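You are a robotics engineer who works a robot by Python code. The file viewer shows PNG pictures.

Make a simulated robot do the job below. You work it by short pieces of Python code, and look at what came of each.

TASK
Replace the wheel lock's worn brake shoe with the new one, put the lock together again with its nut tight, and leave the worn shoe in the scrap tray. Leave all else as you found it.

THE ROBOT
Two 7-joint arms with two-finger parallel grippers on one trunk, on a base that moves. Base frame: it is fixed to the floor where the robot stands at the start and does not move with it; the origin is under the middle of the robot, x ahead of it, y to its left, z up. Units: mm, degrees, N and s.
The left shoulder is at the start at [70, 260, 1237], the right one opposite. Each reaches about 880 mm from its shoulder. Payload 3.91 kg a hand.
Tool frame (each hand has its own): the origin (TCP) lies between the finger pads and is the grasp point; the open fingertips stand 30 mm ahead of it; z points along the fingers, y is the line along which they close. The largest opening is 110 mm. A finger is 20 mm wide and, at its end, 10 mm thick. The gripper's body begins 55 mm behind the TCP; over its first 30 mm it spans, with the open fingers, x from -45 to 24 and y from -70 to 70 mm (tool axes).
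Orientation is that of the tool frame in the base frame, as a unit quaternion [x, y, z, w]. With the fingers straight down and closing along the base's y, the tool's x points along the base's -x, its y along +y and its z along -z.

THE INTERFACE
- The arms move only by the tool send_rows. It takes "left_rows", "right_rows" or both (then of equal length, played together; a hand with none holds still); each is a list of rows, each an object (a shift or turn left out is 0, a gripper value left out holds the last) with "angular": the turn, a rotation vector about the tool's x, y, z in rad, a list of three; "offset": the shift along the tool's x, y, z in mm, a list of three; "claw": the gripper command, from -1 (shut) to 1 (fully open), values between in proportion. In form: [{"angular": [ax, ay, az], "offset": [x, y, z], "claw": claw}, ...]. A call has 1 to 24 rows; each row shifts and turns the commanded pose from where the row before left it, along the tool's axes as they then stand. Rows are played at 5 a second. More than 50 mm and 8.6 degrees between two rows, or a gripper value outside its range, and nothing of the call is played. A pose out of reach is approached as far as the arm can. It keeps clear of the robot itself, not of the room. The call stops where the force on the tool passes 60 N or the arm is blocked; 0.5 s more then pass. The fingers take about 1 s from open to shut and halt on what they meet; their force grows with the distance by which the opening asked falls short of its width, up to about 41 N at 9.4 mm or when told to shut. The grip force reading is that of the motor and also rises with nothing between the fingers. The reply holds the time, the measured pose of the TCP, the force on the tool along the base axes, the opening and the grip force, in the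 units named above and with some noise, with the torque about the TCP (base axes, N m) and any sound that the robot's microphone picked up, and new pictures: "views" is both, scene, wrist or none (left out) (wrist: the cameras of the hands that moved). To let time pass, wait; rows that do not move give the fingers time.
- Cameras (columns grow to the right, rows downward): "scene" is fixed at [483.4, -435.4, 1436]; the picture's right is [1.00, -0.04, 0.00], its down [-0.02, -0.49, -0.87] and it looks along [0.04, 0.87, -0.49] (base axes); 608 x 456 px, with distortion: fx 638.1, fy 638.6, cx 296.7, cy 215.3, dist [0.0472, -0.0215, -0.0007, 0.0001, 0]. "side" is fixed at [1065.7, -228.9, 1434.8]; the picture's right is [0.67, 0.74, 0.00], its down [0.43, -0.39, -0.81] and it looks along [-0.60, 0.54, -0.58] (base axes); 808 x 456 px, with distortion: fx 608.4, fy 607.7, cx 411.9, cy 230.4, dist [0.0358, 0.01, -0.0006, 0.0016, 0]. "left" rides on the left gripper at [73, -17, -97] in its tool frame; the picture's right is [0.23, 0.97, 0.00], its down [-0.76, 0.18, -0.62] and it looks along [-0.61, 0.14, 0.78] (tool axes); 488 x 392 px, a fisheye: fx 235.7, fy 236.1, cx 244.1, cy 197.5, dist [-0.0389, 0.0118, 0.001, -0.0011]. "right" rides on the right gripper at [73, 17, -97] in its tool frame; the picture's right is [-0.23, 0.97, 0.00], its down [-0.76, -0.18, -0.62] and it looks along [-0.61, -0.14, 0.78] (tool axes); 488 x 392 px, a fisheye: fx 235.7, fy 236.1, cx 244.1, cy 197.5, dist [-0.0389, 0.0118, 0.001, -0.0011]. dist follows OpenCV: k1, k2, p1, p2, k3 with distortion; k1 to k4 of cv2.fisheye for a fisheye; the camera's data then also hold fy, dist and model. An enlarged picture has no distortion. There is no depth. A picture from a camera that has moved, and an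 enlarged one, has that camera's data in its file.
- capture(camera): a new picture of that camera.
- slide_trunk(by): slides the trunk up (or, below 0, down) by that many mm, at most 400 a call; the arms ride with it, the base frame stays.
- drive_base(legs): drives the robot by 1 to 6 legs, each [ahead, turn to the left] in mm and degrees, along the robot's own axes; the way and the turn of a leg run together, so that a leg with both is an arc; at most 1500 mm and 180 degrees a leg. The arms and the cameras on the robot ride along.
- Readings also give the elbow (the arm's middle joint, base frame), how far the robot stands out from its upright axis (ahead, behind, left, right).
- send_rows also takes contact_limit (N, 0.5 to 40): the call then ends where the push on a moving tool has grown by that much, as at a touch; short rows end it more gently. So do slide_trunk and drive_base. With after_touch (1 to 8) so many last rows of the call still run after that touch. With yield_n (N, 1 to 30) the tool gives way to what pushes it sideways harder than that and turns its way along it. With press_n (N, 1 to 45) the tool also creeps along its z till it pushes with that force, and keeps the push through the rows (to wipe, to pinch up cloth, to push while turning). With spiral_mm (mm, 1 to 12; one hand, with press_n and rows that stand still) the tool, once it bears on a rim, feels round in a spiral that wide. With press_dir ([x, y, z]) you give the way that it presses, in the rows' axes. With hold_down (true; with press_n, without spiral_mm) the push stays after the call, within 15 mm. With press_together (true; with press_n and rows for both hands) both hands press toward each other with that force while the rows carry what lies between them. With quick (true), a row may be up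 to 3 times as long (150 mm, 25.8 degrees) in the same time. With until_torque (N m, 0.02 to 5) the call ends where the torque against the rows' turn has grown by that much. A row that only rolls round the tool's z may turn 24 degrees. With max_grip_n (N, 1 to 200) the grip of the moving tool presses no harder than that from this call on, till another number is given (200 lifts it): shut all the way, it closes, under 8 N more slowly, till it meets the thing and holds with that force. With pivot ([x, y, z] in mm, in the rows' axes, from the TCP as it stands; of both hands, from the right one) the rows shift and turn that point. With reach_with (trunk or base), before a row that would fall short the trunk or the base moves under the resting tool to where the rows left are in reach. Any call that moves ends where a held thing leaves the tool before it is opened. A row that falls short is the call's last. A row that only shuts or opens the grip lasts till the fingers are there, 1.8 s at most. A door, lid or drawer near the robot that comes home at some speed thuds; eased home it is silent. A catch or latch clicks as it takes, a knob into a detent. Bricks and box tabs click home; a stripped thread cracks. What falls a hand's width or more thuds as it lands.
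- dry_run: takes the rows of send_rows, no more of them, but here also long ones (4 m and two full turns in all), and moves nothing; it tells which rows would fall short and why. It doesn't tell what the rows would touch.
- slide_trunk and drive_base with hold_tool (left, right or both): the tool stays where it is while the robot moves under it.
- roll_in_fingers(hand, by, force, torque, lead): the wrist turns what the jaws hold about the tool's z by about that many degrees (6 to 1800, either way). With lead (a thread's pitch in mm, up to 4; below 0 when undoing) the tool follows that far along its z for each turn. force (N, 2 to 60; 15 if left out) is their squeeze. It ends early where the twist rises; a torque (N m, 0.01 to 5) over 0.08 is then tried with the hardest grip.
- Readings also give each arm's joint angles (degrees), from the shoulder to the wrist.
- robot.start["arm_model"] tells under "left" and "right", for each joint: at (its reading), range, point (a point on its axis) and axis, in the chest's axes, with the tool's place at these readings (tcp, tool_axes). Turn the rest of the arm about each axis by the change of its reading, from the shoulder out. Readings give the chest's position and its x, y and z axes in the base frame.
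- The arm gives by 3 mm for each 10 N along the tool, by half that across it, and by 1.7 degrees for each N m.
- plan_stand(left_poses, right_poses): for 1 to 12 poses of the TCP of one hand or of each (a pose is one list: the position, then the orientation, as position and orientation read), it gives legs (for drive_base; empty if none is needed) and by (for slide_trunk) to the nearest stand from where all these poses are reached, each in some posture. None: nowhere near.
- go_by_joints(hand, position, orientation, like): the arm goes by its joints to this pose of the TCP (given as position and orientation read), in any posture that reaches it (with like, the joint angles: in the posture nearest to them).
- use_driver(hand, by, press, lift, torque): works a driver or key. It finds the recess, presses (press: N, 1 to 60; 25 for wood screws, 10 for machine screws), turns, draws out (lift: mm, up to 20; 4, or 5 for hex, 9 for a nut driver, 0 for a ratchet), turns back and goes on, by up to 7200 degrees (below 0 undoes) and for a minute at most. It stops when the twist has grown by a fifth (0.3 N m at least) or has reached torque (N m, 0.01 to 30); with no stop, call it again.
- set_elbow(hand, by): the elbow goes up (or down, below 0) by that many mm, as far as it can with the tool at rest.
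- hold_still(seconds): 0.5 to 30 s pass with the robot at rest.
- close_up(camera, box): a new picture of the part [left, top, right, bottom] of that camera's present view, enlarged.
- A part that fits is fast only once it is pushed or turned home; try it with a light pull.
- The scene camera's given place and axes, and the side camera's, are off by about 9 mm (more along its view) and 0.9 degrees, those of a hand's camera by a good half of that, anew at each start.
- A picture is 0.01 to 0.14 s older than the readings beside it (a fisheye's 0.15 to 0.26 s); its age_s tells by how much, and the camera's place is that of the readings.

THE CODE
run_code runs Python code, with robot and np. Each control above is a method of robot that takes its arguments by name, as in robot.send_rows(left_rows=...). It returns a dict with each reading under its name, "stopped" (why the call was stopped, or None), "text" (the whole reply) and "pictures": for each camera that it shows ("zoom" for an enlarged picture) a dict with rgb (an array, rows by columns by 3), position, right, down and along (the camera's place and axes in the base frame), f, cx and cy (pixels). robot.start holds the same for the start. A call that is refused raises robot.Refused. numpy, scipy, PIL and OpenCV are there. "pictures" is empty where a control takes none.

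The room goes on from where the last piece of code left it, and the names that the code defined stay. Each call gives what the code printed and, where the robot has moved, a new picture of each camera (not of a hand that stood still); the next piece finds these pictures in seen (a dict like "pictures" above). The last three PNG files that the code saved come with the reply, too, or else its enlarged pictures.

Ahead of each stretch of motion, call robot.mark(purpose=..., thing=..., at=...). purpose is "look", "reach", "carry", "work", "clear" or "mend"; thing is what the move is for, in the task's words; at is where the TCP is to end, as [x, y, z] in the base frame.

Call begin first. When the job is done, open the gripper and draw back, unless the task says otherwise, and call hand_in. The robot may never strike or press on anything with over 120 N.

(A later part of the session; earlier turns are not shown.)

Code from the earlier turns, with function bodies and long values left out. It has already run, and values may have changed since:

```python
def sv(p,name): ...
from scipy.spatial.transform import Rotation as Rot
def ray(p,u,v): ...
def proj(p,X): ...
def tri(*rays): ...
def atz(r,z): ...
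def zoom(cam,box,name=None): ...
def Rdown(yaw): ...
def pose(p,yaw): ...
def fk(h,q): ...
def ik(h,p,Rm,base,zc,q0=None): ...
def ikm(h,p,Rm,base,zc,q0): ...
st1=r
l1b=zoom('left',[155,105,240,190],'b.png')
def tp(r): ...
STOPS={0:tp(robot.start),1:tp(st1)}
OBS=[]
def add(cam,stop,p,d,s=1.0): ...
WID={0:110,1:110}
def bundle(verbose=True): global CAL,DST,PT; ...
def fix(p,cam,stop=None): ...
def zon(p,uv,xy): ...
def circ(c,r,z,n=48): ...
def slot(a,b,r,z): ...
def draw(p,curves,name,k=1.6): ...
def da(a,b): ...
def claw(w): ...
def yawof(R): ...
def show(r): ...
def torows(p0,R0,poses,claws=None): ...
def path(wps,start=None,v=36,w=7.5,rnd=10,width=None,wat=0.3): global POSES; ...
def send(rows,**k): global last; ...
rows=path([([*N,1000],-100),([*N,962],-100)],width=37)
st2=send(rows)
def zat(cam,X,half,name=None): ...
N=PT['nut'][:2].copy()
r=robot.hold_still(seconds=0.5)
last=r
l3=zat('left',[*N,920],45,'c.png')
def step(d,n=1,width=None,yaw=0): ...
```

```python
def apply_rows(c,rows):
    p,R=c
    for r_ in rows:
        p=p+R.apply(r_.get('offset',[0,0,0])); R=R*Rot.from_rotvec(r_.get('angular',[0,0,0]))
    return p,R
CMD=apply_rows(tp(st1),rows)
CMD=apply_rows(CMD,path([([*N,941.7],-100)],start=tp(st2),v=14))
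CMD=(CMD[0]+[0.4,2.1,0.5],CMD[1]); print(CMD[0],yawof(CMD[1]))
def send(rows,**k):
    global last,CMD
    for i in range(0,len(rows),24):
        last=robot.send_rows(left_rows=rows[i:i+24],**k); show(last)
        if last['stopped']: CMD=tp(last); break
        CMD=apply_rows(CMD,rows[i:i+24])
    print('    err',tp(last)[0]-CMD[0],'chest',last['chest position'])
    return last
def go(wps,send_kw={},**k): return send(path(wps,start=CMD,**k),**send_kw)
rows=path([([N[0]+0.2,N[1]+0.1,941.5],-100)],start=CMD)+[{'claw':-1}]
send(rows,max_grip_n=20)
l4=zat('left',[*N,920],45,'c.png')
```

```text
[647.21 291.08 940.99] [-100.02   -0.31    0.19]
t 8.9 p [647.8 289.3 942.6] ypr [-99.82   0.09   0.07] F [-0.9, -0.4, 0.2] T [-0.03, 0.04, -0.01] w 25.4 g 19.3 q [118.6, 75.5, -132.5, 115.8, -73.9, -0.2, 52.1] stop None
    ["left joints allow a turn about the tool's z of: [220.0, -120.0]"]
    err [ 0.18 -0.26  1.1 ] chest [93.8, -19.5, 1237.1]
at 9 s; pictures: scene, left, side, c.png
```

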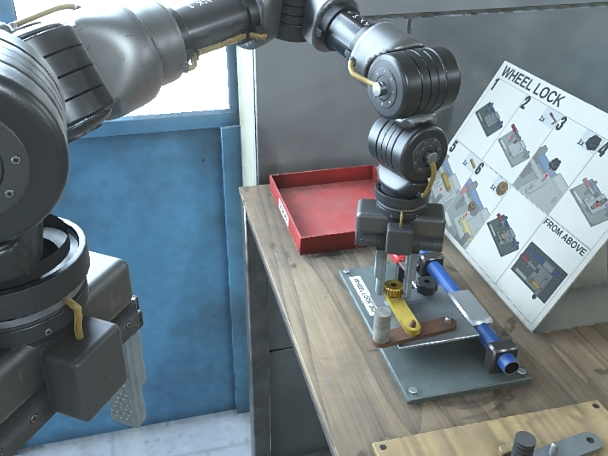

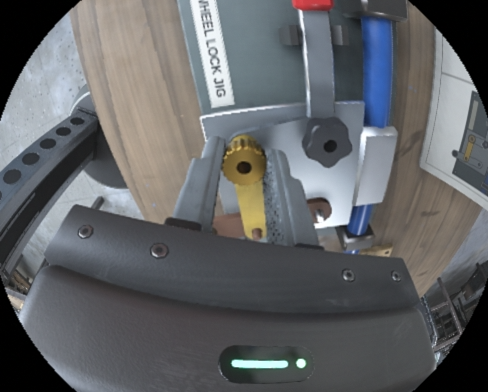

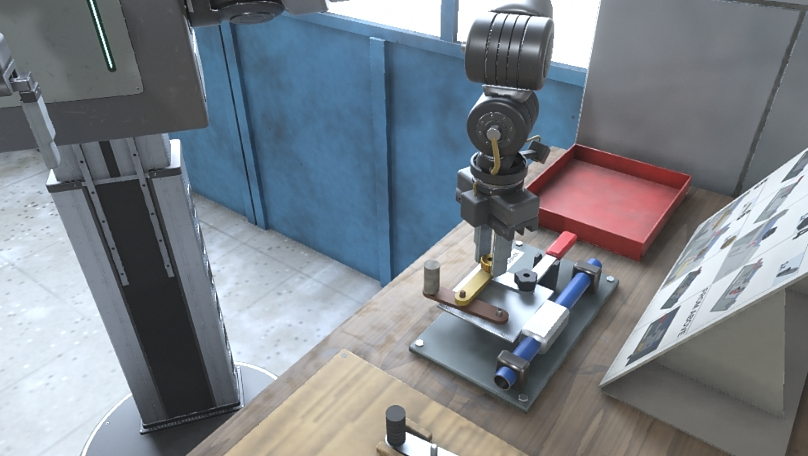

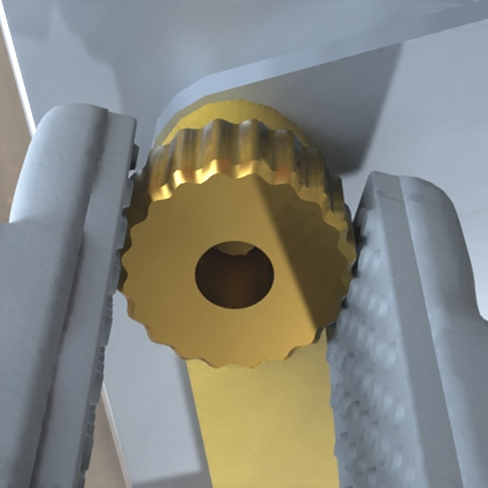

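```python
robot.mark(purpose='work',thing='nut',at=[*map(float,N),950])
last=robot.roll_in_fingers(hand='left',by=-360,force=20,torque=1.0,lead=-1.25); show(last)
fc5=zat('scene',[*N,925],38,'a.png'); fs5=zat('side',[*N,925],38,'b.png'); l5=zat('left',[*N,920],45,'c.png')
```

```text
t 28.5 p [647.2 289.4 945.4] ypr [-99.82  -0.04  -0.48] F [0.7, 0.5, -0.3] T [0.02, -0.03, 0.0] w 40.2 g 0.1 q [94.8, 78.1, -101.6, 114.9, -83.7, -1.8, 51.1] stop None
    ['fingers rolled: -360.0', 'strokes: 4']
at 28 s; pictures: scene, left, side, a.png, b.png, c.png
```

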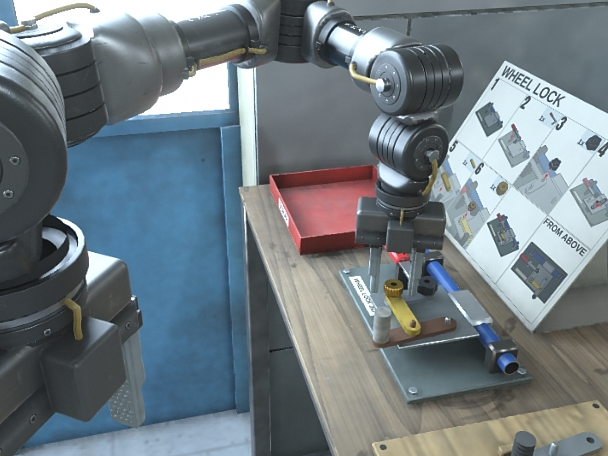

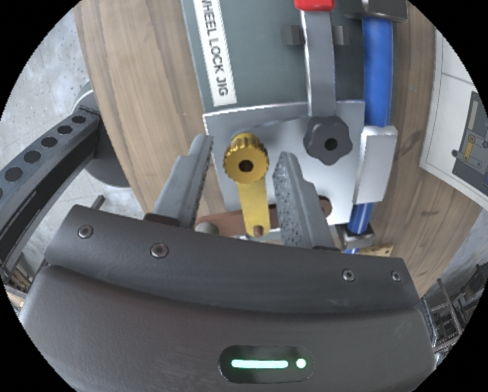

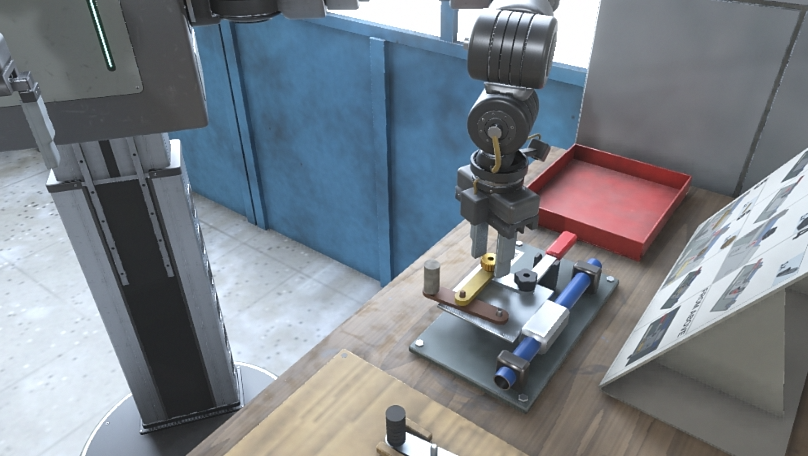

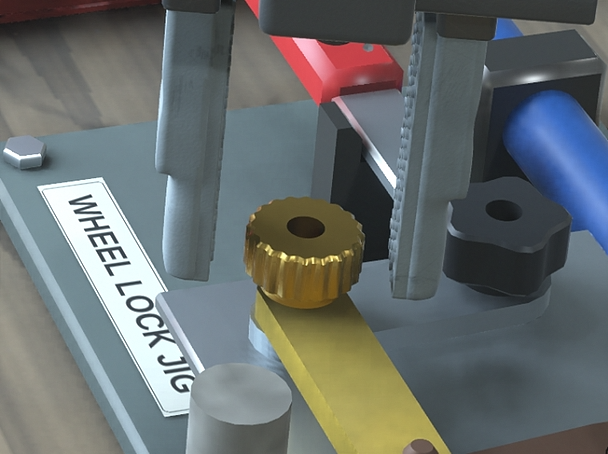

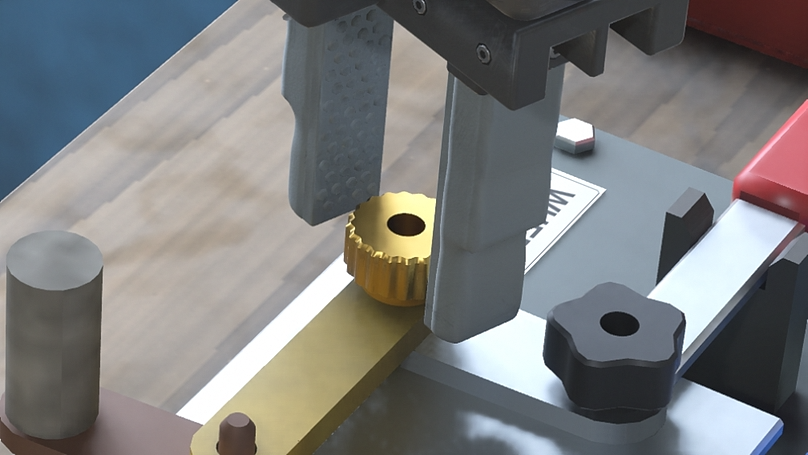

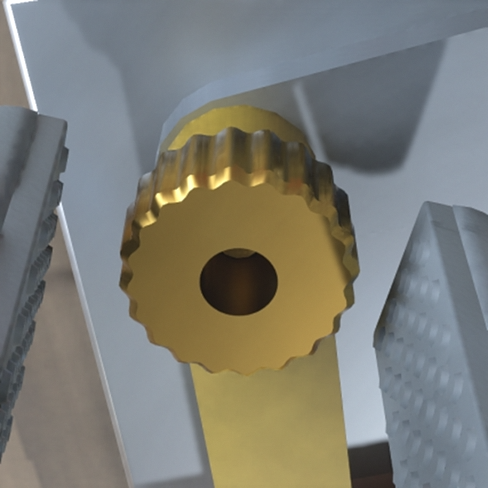

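```python
last=robot.roll_in_fingers(hand='left',by=-900,force=15,lead=-1.25); show(last); print(last['chest position'])
fc6=zat('scene',[*N,925],38,'a.png'); fs6=zat('side',[*N,925],38,'b.png'); l6=zat('left',[*N,920],45,'c.png')
```

```text
t 89.2 p [646.2 289.3 947.1] ypr [15.06  0.42  0.29] F [-0.9, 0.0, -0.7] T [-0.01, 0.0, 0.0] w 39.4 g 0.0 q [94.8, 78.2, -101.5, 114.8, -83.7, -1.6, 165.9] stop None
    ['fingers rolled: -617.0', 'strokes: 13']
[93.0, -19.4, 1240.5]
at 89 s; pictures: scene, left, side, a.png, b.png, c.png
```

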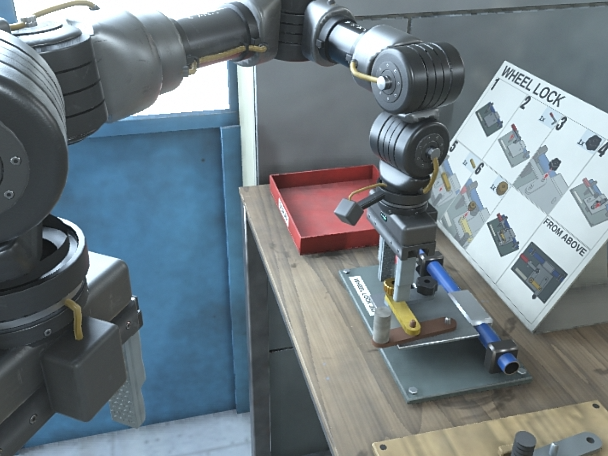

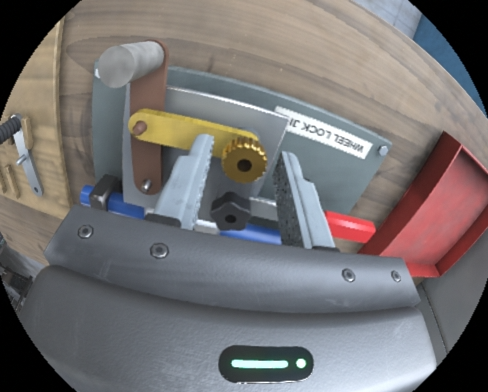

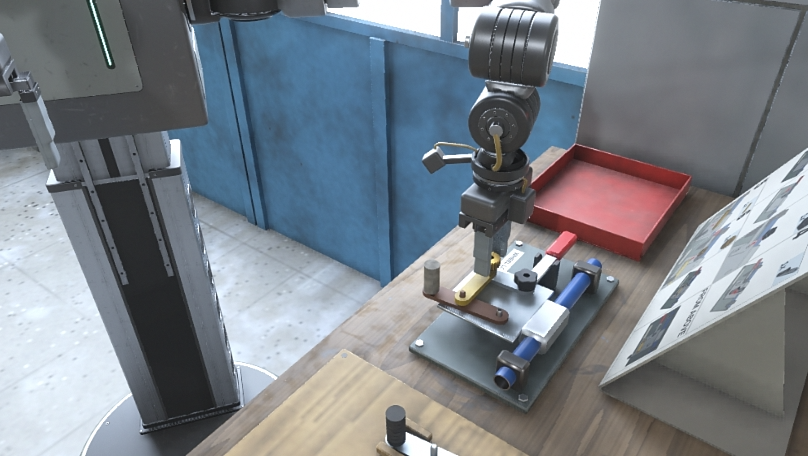

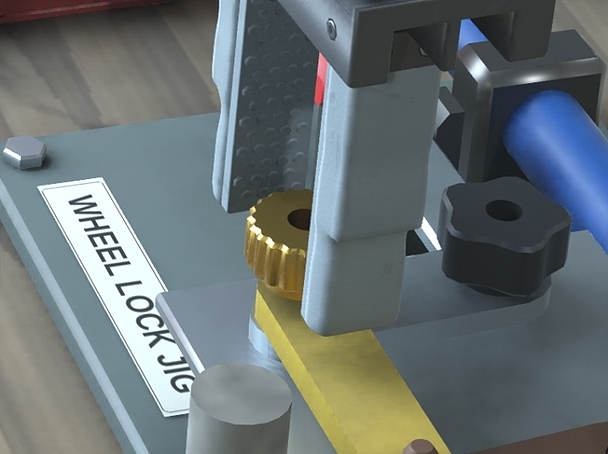

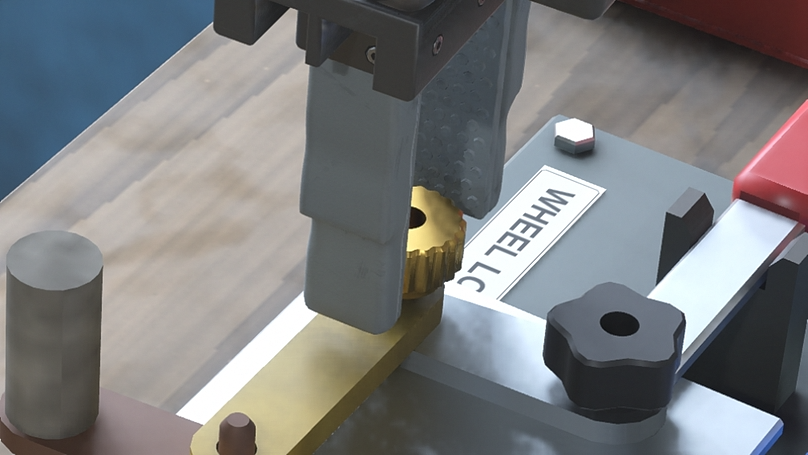

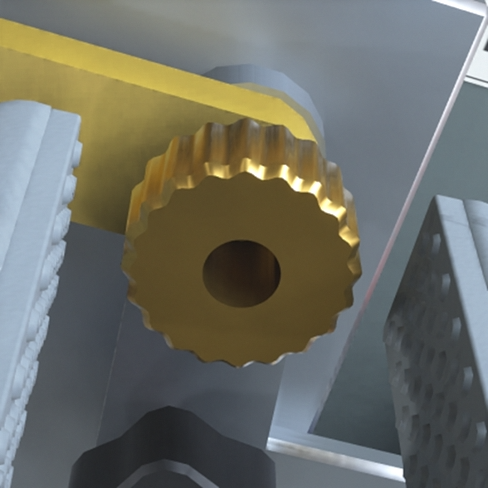

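```python
st6=last
l6b=zat('left',[670,250,915],80,'b.png')
CMD=tp(last)
def rollrows(deg,dz=0,rate=22):
    """deg about tool z (+ = clockwise from above), dz along tool z"""
    n=1
    while True:
        sp=np.array([min(1,(i+1)*.4,(n-i)*.4) for i in range(n)])
        if sp.sum()*rate>=abs(deg): break
        n+=1
    sp/=sp.sum()
    return [{'angular':[0,0,float(np.radians(deg*s))],'offset':[0,0,float(dz*s)]} for s in sp]
y0=yawof(CMD[1])[0]
rows=torows(*CMD,[(np.array([647.5,289.4,945.5]),Rdown(y0-8))],[claw(35)])+rollrows(307)
print(len(rows),robot.dry_run(left_rows=rows)['text'])
send(rows)
```

```text
17 every row is in reach
t 93.0 p [648.8 291.2 944.5] ypr [59.84  0.11 -0.2 ] F [-0.7, -0.4, -1.1] T [0.0, 0.03, 0.02] w 34.7 g 0.0 q [104.2, 78.0, -113.6, 115.1, -79.9, -1.5, -149.3] stop None
    ["left joints allow a turn about the tool's z of: [20.0, -320.0]"]
    err [ 1.3  1.8 -1. ] chest [93.0, -19.4, 1240.0]
at 93 s; pictures: scene, left, side, b.png
```

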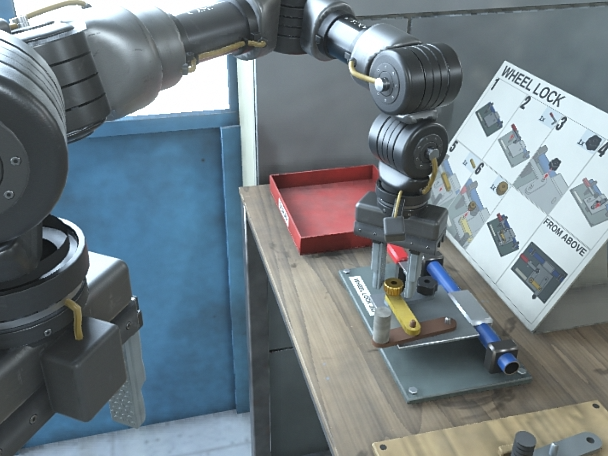

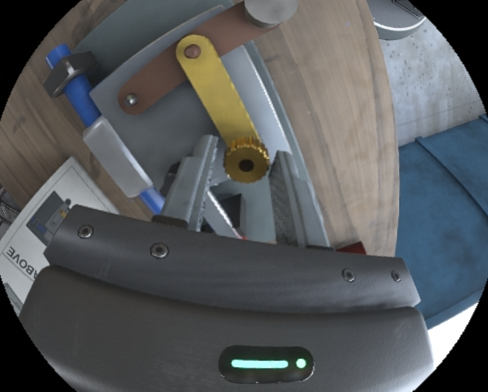

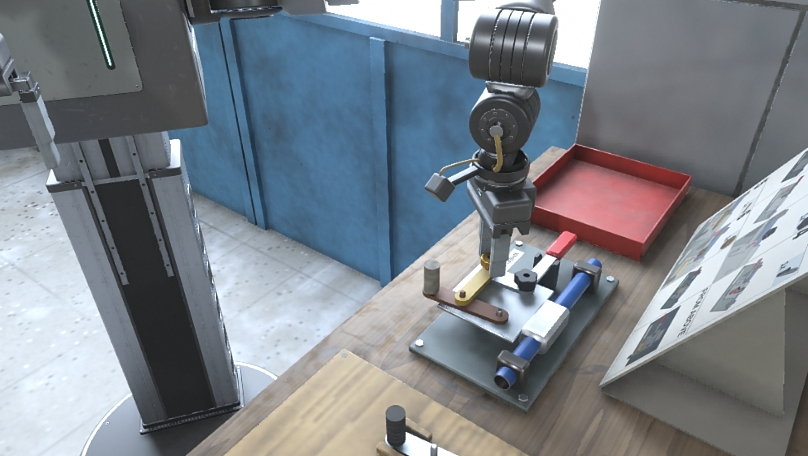

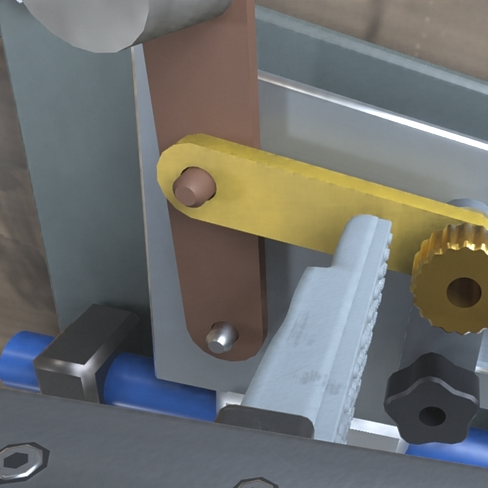

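```python
st7=last
l7=zat('left',[680,240,910],70,'a.png')
CMD=(CMD[0]+[1.1,1.2,-0.8],CMD[1])
y0=yawof(CMD[1])[0]
send(torows(*CMD,[(np.array([647.5,289.4,944.7]),Rdown(y0))])+[{'claw':-1}],max_grip_n=20)
try:
    send(rollrows(-312,-(312/360*1.25+1.0)))
except robot.Refused as e: print(e)
fc7=zat('scene',[*N,925],38,'b.png'); fs7=zat('side',[*N,925],38,'c.png')
```

```text
t 93.9 p [647.8 289.2 946.4] ypr [60.1   0.06 -0.1 ] F [-0.8, 0.5, -0.1] T [0.02, -0.01, -0.03] w 25.6 g 18.5 q [104.1, 77.8, -113.5, 115.4, -79.8, -1.5, -148.7] stop None
    ["left joints allow a turn about the tool's z of: [20.0, -320.0]"]
    err [ 0.3 -0.2  1.7] chest [92.9, -19.4, 1240.0]
t 97.5 p [646.7 289.  947.1] ypr [12.06  0.23  0.02] F [-0.3, 2.6, -0.2] T [0.06, -0.01, -0.02] w 25.5 g 18.5 q [100.8, 77.9, -109.2, 115.3, -81.4, -1.6, 163.3] stop None
    ["left joints allow a turn about the tool's z of: [330.0, -10.0]"]
    err [-0.8  -0.4   0.32] chest [93.8, -20.5, 1241.3]
at 97 s; pictures: scene, left, side, a.png, b.png, c.png
```

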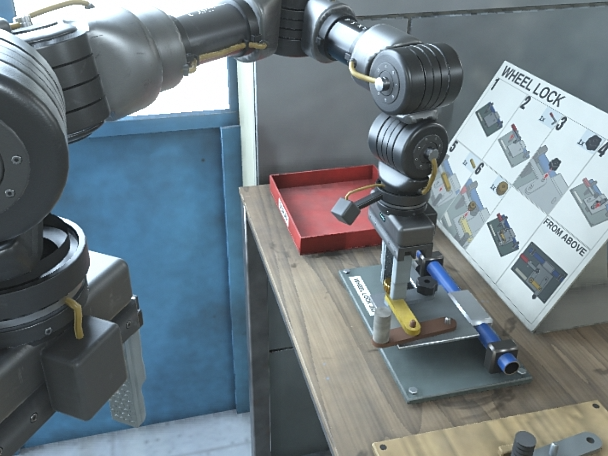

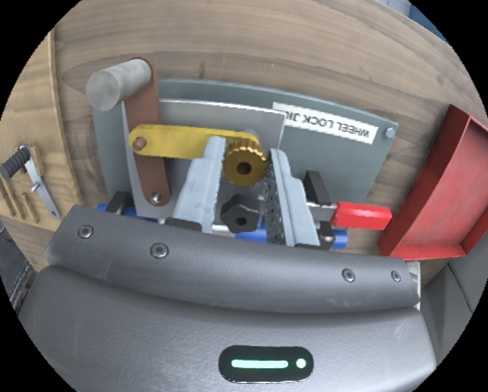

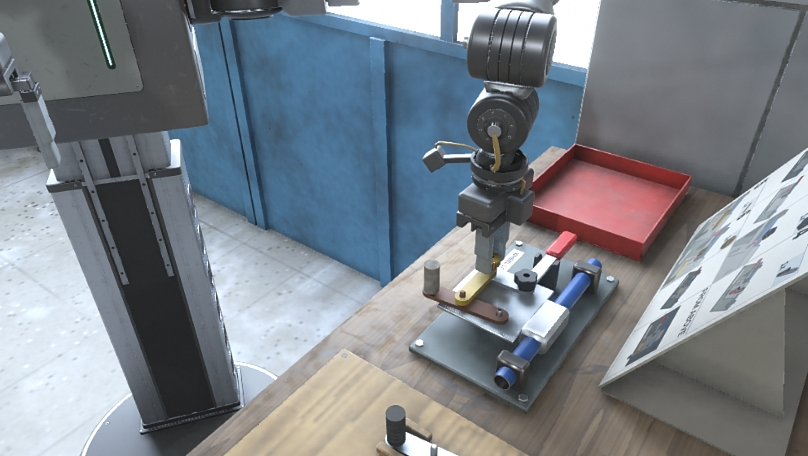

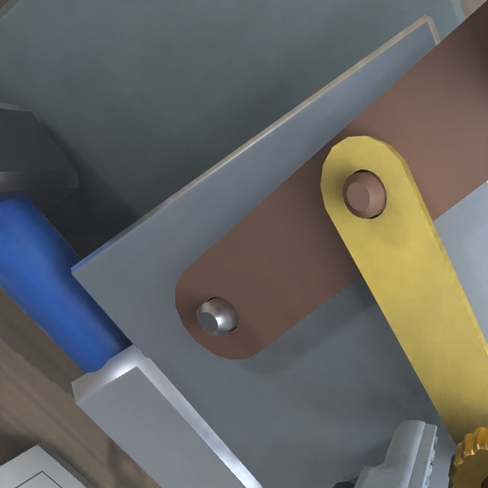

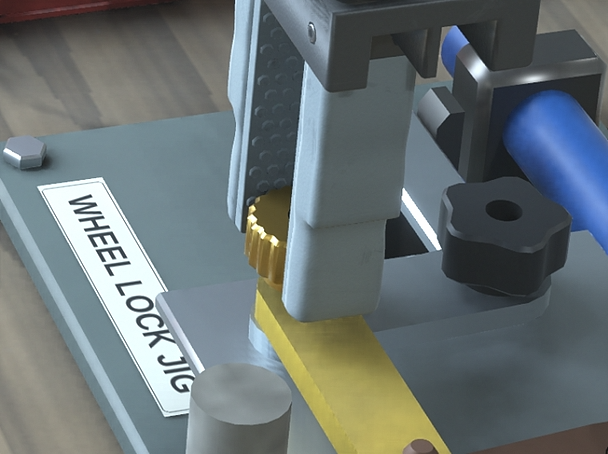

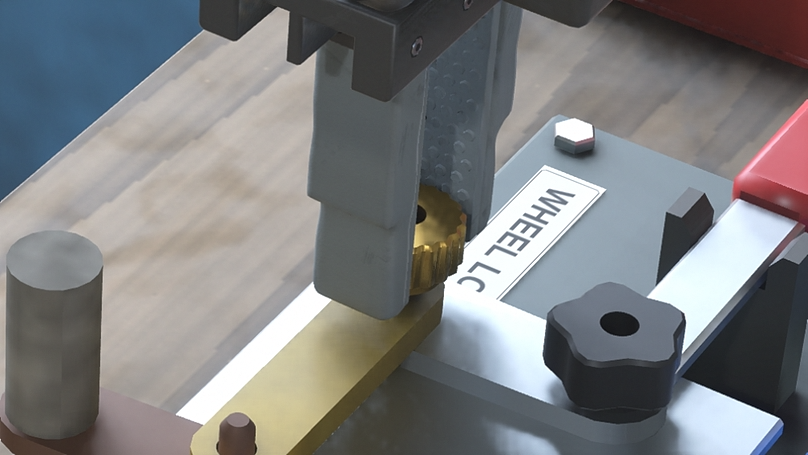

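```python
send([{'offset':[0,0,-1.2]}]*2)
fc8=zat('scene',[*N,925],38,'b.png'); fs8=zat('side',[*N,925],38,'c.png')
STOPS[6]=tp(st6); WID[6]=39.4; STOPS[7]=tp(st7); WID[7]=34.7
add('left',6,l6b,dict(pivot=(214,340),knob=(432.5,416)))
add('left',7,l7,dict(pivot=(208,319.5)))
bundle()
```

```text
t 98.0 p [646.7 289.  947.2] ypr [12.05  0.23  0.02] F [-1.6, 0.9, -8.0] T [-0.03, 0.01, 0.02] w 25.5 g 18.2 q [100.8, 77.9, -109.1, 115.4, -81.5, -1.5, 163.3] stop None
    ["left joints allow a turn about the tool's z of: [330.0, 0.0]"]
    err [-0.8  -0.4  -1.98] chest [94.9, -19.8, 1240.1]
cal {'scene': array([ 5.51, -7.43,  9.86, -0.01, -0.39, -0.4 ]), 'side': array([ 6.67,  0.7 ,  8.37,  0.53, -0.63,  0.25]), 'left': array([ 0.72,  3.67,  3.72, -0.26, -0.41, -0.9 ])} g [  5.54 -70.95 -48.5    9.35   0.71  30.05]
stops {0: array([-0.09,  0.11, -0.11,  0.01,  0.01,  0.01]), 1: array([-0.28, -0.37, -0.16,  0.02,  0.08, -0.05]), 2: array([-0.62, -0.81, -0.18, -0.07,  0.04, -0.02]), 6: array([ 0.27,  0.17,  0.04, -0.  , -0.02,  0.04]), 7: array([ 0.85,  0.89,  0.45, -0.  , -0.06,  0.09])}
b1 [602.94  69.72 860.86] [0.53 0.56 0.89]
b2 [866.78 125.94 859.69] [0.99 1.19 1.43]
bolt1 [652.58 153.   863.93] [0.42 0.44 0.73]
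bolt2 [596.79 413.92 863.08] [0.46 0.63 0.81]
knob [696.06 303.99 918.35] [0.32 0.33 0.64]
nhole [834.45  70.44 865.61] [0.62 0.6  0.9 ]
npad [743.09  36.86 907.99] [0.46 0.49 0.75]
npin [785.21  52.78 881.99] [0.51 0.52 0.79]
nut [646.57 288.14 924.68] [0.3  0.33 0.63]
pad [618.27 205.84 943.26] [0.3  0.38 0.66]
pivot [709.98 235.4  908.17] [0.37 0.38 0.66]
spin [660.87 220.1  916.43] [0.33 0.36 0.64]
rms 0.9818875510312562
  big scene 0 pivot [-2.37  1.79]
  big side 0 pivot [-3.3   0.96]
  big left 0 pivot [-2.38  1.5 ]
  big left 0 bolt1 [ 3.07 -0.32]
  big left 2 T:pp [ 0.94 -2.18]
  big left 2 T:mp [ 2.06 -4.22]
  big left 2 T:pm [ 2.19 -1.76]
  big left 6 pivot [1.05 2.09]
  big left 7 pivot [-1.24  5.63]
at 98 s; pictures: scene, side, b.png, c.png
```

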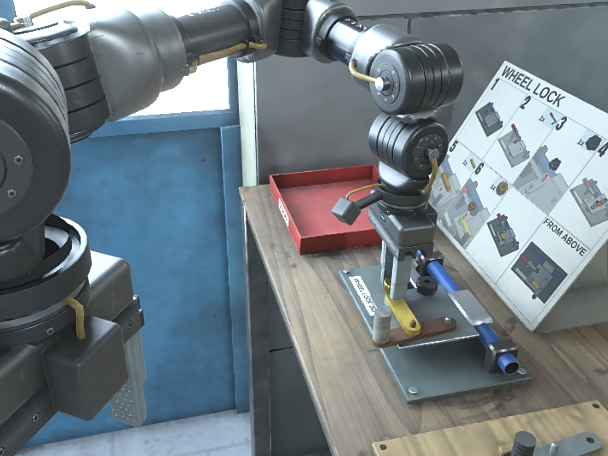

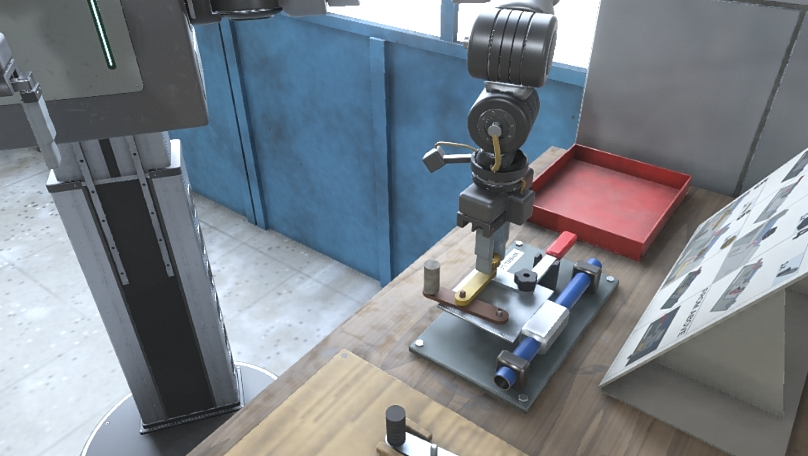

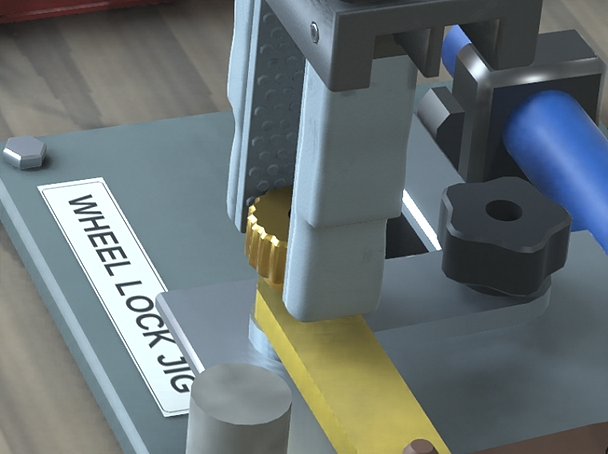

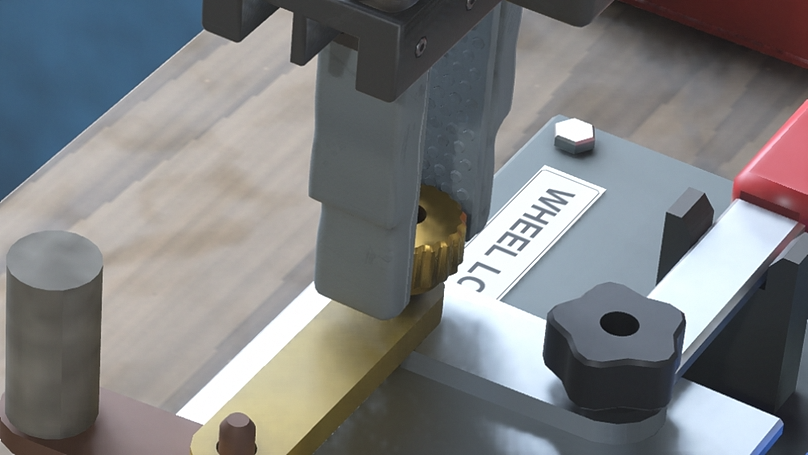

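```python
OBS=[o for o in OBS if o['stop'] not in (6,7)]; del STOPS[6],STOPS[7]; bundle(False)
for nm,p_,uv in (('6',l6b,(214,340)),('7',l7,(208,319.5))): print(nm,atz(ray(fix(p_,'left'),*uv),PT['pivot'][2])-PT['pivot'])
print('6 knob',atz(ray(fix(l6b,'left'),432.5,416),PT['knob'][2])-PT['knob'],'7 spin',atz(ray(fix(l7,'left'),361,194),PT['spin'][2])-PT['spin'],'6 spin',atz(ray(fix(l6b,'left'),186,193),PT['spin'][2])-PT['spin'])
def undo_stroke(back):
    send([{'offset':[0,0,back]},{'claw':claw(35)}]+rollrows(312)+[{'claw':-1}])
    rr=rollrows(-312,-(312/360*1.25))
    for r_ in rr[-4:]: r_['offset'][2]-=0.65
    send(rr)
undo_stroke(3.2)
fc8=zat('scene',[*N,925],38,'b.png'); fs8=zat('side',[*N,925],38,'c.png')
```

```text
6 [-3.72 -2.48  0.  ]
7 [-5.03 -4.54  0.  ]
6 knob [-2.02 -1.3   0.  ] 7 spin [-6.37 -0.44  0.  ] 6 spin [-2.34 -0.8   0.  ]
t 103.1 p [646.3 288.7 946.6] ypr [60.    0.14  0.21] F [-1.3, 0.0, 1.8] T [0.02, 0.02, 0.04] w 26.0 g 18.7 q [106.2, 77.4, -116.0, 115.4, -79.5, -1.0, -148.5] stop None
    ["left joints allow a turn about the tool's z of: [20.0, -320.0]"]
    err [-1.2  -0.7   0.62] chest [93.2, -19.5, 1240.6]
t 106.7 p [648.  286.5 949.8] ypr [12.52  0.13 -0.1 ] F [-0.2, 0.3, -1.1] T [0.0, 0.0, -0.03] w 26.0 g 18.8 q [100.0, 77.9, -107.5, 115.4, -82.2, -1.3, 163.8] stop None
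    ["left joints allow a turn about the tool's z of: [330.0, 0.0]"]
    err [ 0.5  -2.9   0.13] chest [93.6, -19.2, 1241.4]
at 107 s; pictures: scene, left, side, b.png, c.png
```

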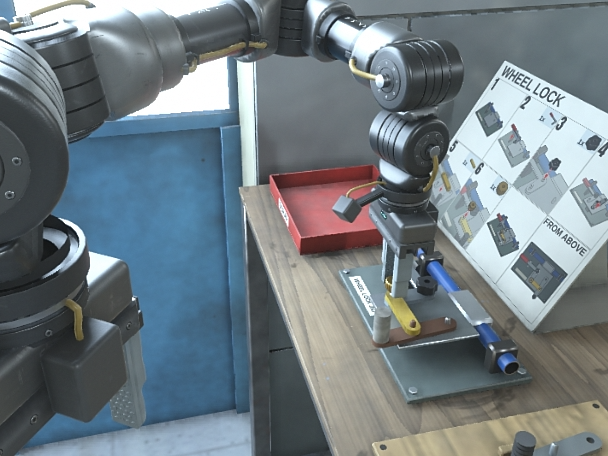

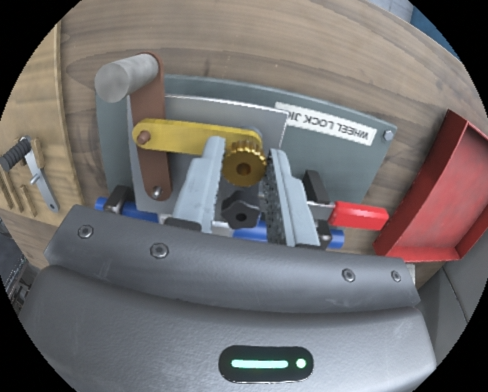

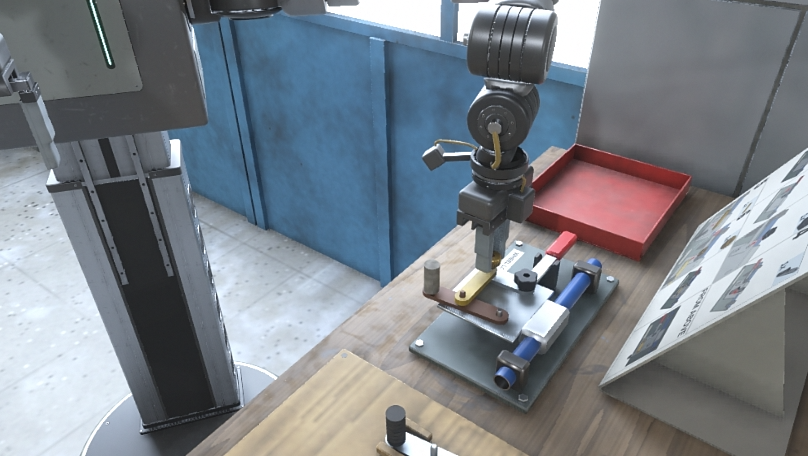

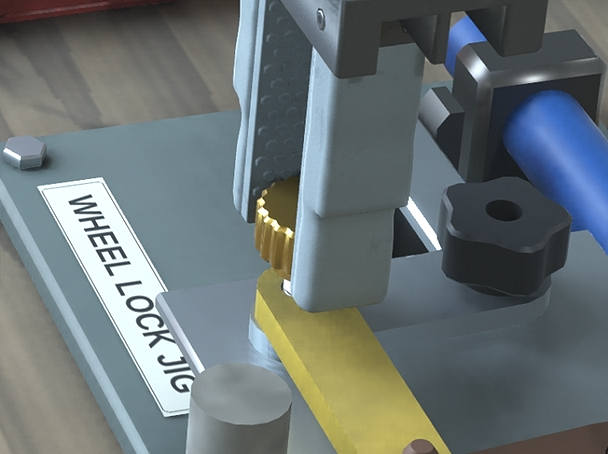

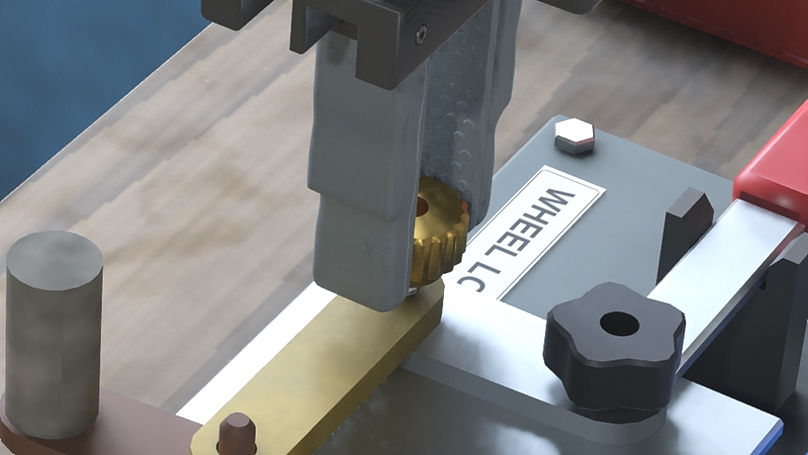

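```python
STOPS[3]=tp(r); WID[3]=36.9; add('left',3,l3,dict(nut=(245,280.5))); print(STOPS[3][0])
print('rail end',atz(ray(fix(l1b,'left'),232,85),868),atz(ray(fix(l1b,'left'),298,222),868),atz(ray(fix(l1b,'left'),175,272),868))
NS=np.array([690.,64.])
robot.mark(purpose='carry',thing='nut',at=[690,64,894])
rows=path([([*N,985],8),([*NS,975],-70),([*NS,899],-78)],start=CMD)
print(len(rows),robot.dry_run(left_rows=rows)['text'])
send(rows)
send([{'offset':[0,0,1.3]}]*7,contact_limit=2.5)
zat('scene',[*NS,875],45,'a.png'); zat('side',[*NS,875],45,'b.png')
```

```text
[647.  287.1 940.9]
rail end [728.81  59.7  868.  ] [768.41  65.34 868.  ] [776.75  25.93 868.  ]
16 every row is in reach
t 110.3 p [688.8  61.5 901.4] ypr [-77.98   0.16   0.02] F [0.7, -0.7, -0.2] T [-0.01, 0.03, -0.02] w 26.0 g 18.4 q [97.9, 40.3, -119.9, 101.6, -64.7, 1.2, 96.2] stop None
    ["left joints allow a turn about the tool's z of: [270.0, -80.0]"]
    err [-1.2 -2.5  2.4] chest [94.7, -20.3, 1240.5]
t 112.8 p [690.1  62.6 892.9] ypr [-77.98   0.16   0.02] F [-0.4, -0.2, 0.2] T [0.01, 0.02, 0.0] w 26.0 g 19.0 q [96.9, 40.1, -119.9, 100.9, -64.1, 0.7, 95.8] stop stopped in row 7 (left hand): the force on the tool changed by as much as was asked; the commanded pose now lies on the row's line, as far along as the tool got
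    ["left joints allow a turn about the tool's z of: [270.0, -80.0]", "stopped in row 7 (left hand): the force on the tool changed by as much as was asked; the commanded pose now lies on the row's line, as far along as the tool got"]
    err [0. 0. 0.] chest [94.4, -20.3, 1240.5]
at 113 s; pictures: scene, left, side, a.png, b.png
```

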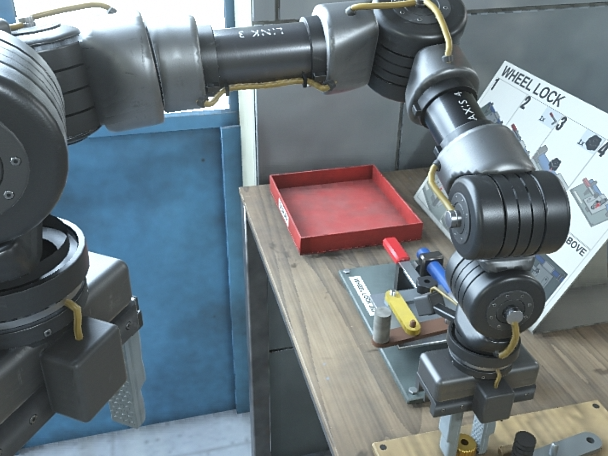

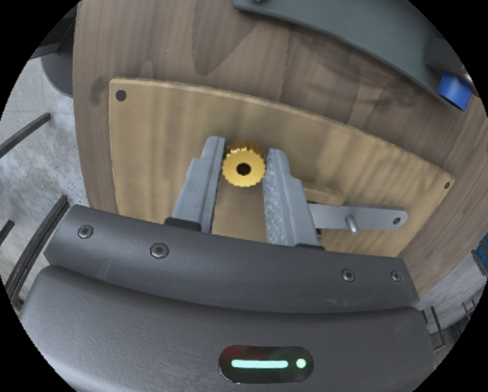

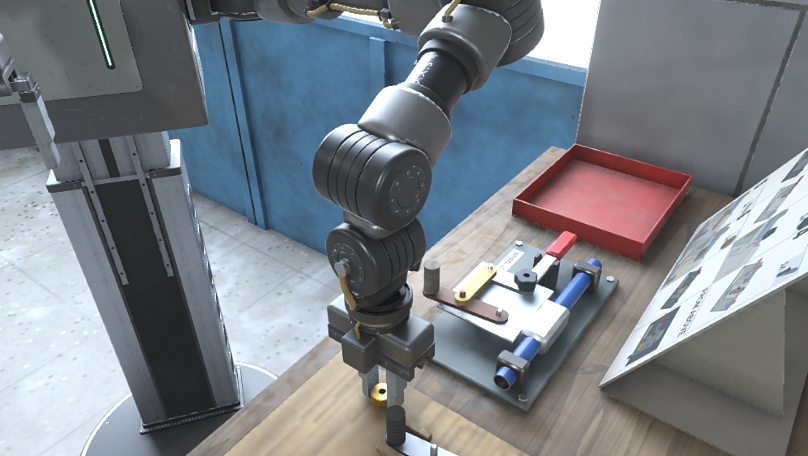

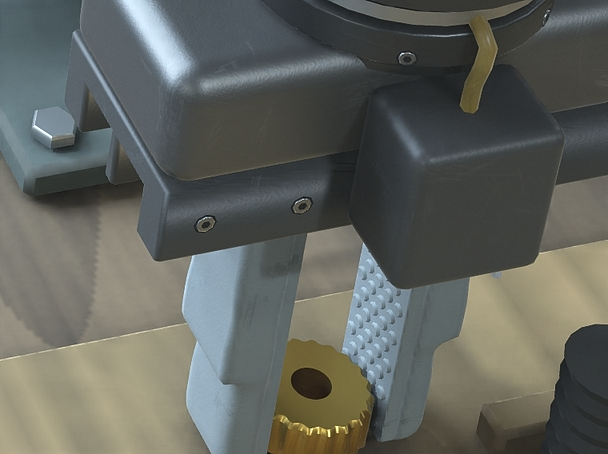

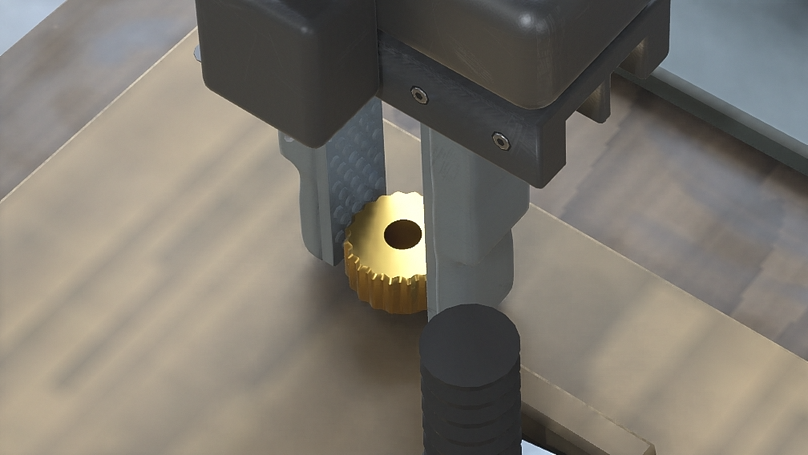

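```python
st8=last; CMD=(np.array([690,64,892.9]),Rdown(-78))
zc9=zoom('scene',[362,270,472,352],'a.png'); zs9=zoom('side',[415,248,550,330],'b.png')
l8=zoom('left',[335,180,425,260],'c.png')
```

```text
at 113 s; pictures: a.png, b.png, c.png
```

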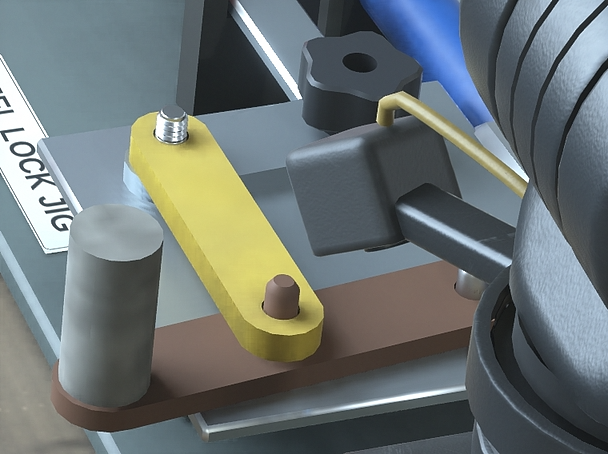

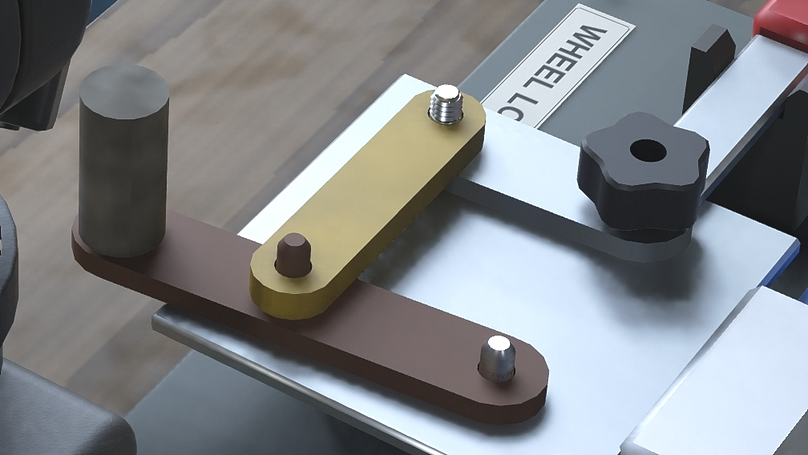

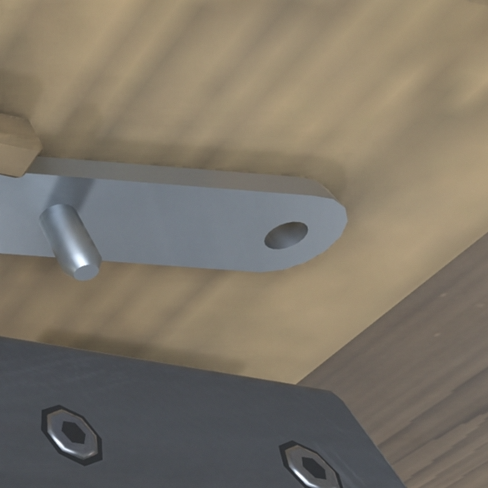

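```python
STOPS[8]=tp(st8); WID[8]=26
add('left',8,l8,dict(npin=(86,272),nhole=(286,235.5)))
add('scene',0,zc9,dict(stud=(174,110))); add('side',0,zs9,dict(stud=(447,91.5)))
bundle()
def send(rows,**k):
    global last,CMD
    for i in range(0,len(rows),24):
        ch=rows[i:i+24]; last=robot.send_rows(left_rows=ch,**k); show(last)
        if last['stopped']:
            pm,Rm=tp(last); best=None; c=CMD
            for r_ in ch:
                for f in np.linspace(0,1,21):
                    c2=apply_rows(c,[{'offset':np.array(r_.get('offset',[0,0,0]))*f,'angular':np.array(r_.get('angular',[0,0,0]))*f}])
                    d=np.linalg.norm(c2[0]-pm)**2+(60*(c2[1].inv()*Rm).magnitude())**2
                    if best is None or d<best[0]: best=(d,c2)
                c=apply_rows(c,[r_])
            CMD=best[1]; break
        CMD=apply_rows(CMD,ch)
    print('    err',tp(last)[0]-CMD[0],'chest',last['chest position'])
    return last
LK=(PT['stud'][:2]+PT['spin'][:2])/2; LY=da('spin','stud')[1]-180; print(LK,LY,da('spin','stud'))
robot.mark(purpose='clear',thing='nut',at=[690,64,975])
send([{'claw':claw(35)}])
robot.mark(purpose='reach',thing='link',at=[*map(float,LK),931.7])
rows=path([([*NS,975],-78),([*LK,985],LY),([*LK,934.2],LY)],start=CMD)+[{'offset':[0,0,1.8]},{'offset':[0,0,.7]},{}]
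st9=send(rows)
fc9=zat('scene',[*LK,915],42,'a.png'); fs9=zat('side',[*LK,915],42,'b.png'); l9=zat('left',[*LK,909],70,'c.png')
```

```text
cal {'scene': array([ 4.26, -5.3 ,  9.81,  0.15, -0.27, -0.51]), 'side': array([ 4.16,  0.04,  7.65,  0.47, -0.4 ,  0.04]), 'left': array([ 0.58,  2.27,  3.19, -0.59, -0.27, -0.65])} g [  5.54 -71.34 -48.42   9.54   0.84  30.03]
stops {0: array([ 0.11,  0.41,  0.07,  0.  , -0.06,  0.06]), 1: array([-0.13, -0.43, -0.02,  0.01,  0.05, -0.05]), 2: array([-0.13, -0.42, -0.11, -0.01,  0.02, -0.02]), 3: array([-0.13,  0.07, -0.04,  0.  ,  0.  ,  0.  ]), 8: array([ 0.27,  0.31,  0.11,  0.  , -0.01,  0.04])}
b1 [603.71  70.65 859.96] [0.46 0.53 0.85]
b2 [867.79 126.53 859.95] [0.95 1.15 1.38]
bolt1 [653.55 153.64 863.9 ] [0.37 0.39 0.69]
bolt2 [598.   415.26 863.11] [0.44 0.61 0.8 ]
knob [696.94 304.9  918.53] [0.29 0.32 0.62]
nhole [835.38  70.97 865.71] [0.56 0.44 0.77]
npad [743.77  37.38 907.64] [0.4  0.4  0.68]
npin [786.02  53.32 881.81] [0.44 0.4  0.69]
nut [647.38 289.14 924.65] [0.25 0.29 0.6 ]
pad [618.85 206.59 943.03] [0.26 0.36 0.64]
pivot [711.23 236.88 908.2 ] [0.34 0.41 0.67]
spin [661.64 220.83 916.44] [0.28 0.33 0.62]
stud [647.48 288.83 915.91] [0.32 0.49 0.69]
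rms 0.6740768392046608
  big left 0 pivot [-1.19  2.27]
  big left 0 T:mm [-0.17  2.29]
  big left 2 T:mp [ 1.45 -2.68]
[654.56 254.83] -78.24 (69.46, 101.76)
t 113.3 p [690.3  62.7 892.6] ypr [-77.98   0.16   0.02] F [0.4, -0.2, -0.1] T [-0.01, 0.0, 0.0] w 34.9 g 0.1 q [96.9, 40.1, -119.9, 100.8, -64.1, 0.7, 95.8] stop None
    ["left joints allow a turn about the tool's z of: [270.0, -80.0]"]
    err [ 0.3 -1.3 -0.3] chest [94.6, -20.2, 1240.5]
t 116.4 p [654.4 255.2 931.4] ypr [-77.98   0.16   0.02] F [0.7, -0.8, -0.6] T [0.04, 0.0, -0.03] w 34.9 g 0.2 q [108.9, 70.7, -125.2, 115.2, -72.0, -1.5, 78.7] stop None
    ["left joints allow a turn about the tool's z of: [250.0, -90.0]"]
    err [-0.16  0.37 -0.3 ] chest [94.6, -20.2, 1240.8]
at 116 s; pictures: scene, left, side, a.png, b.png, c.png
```

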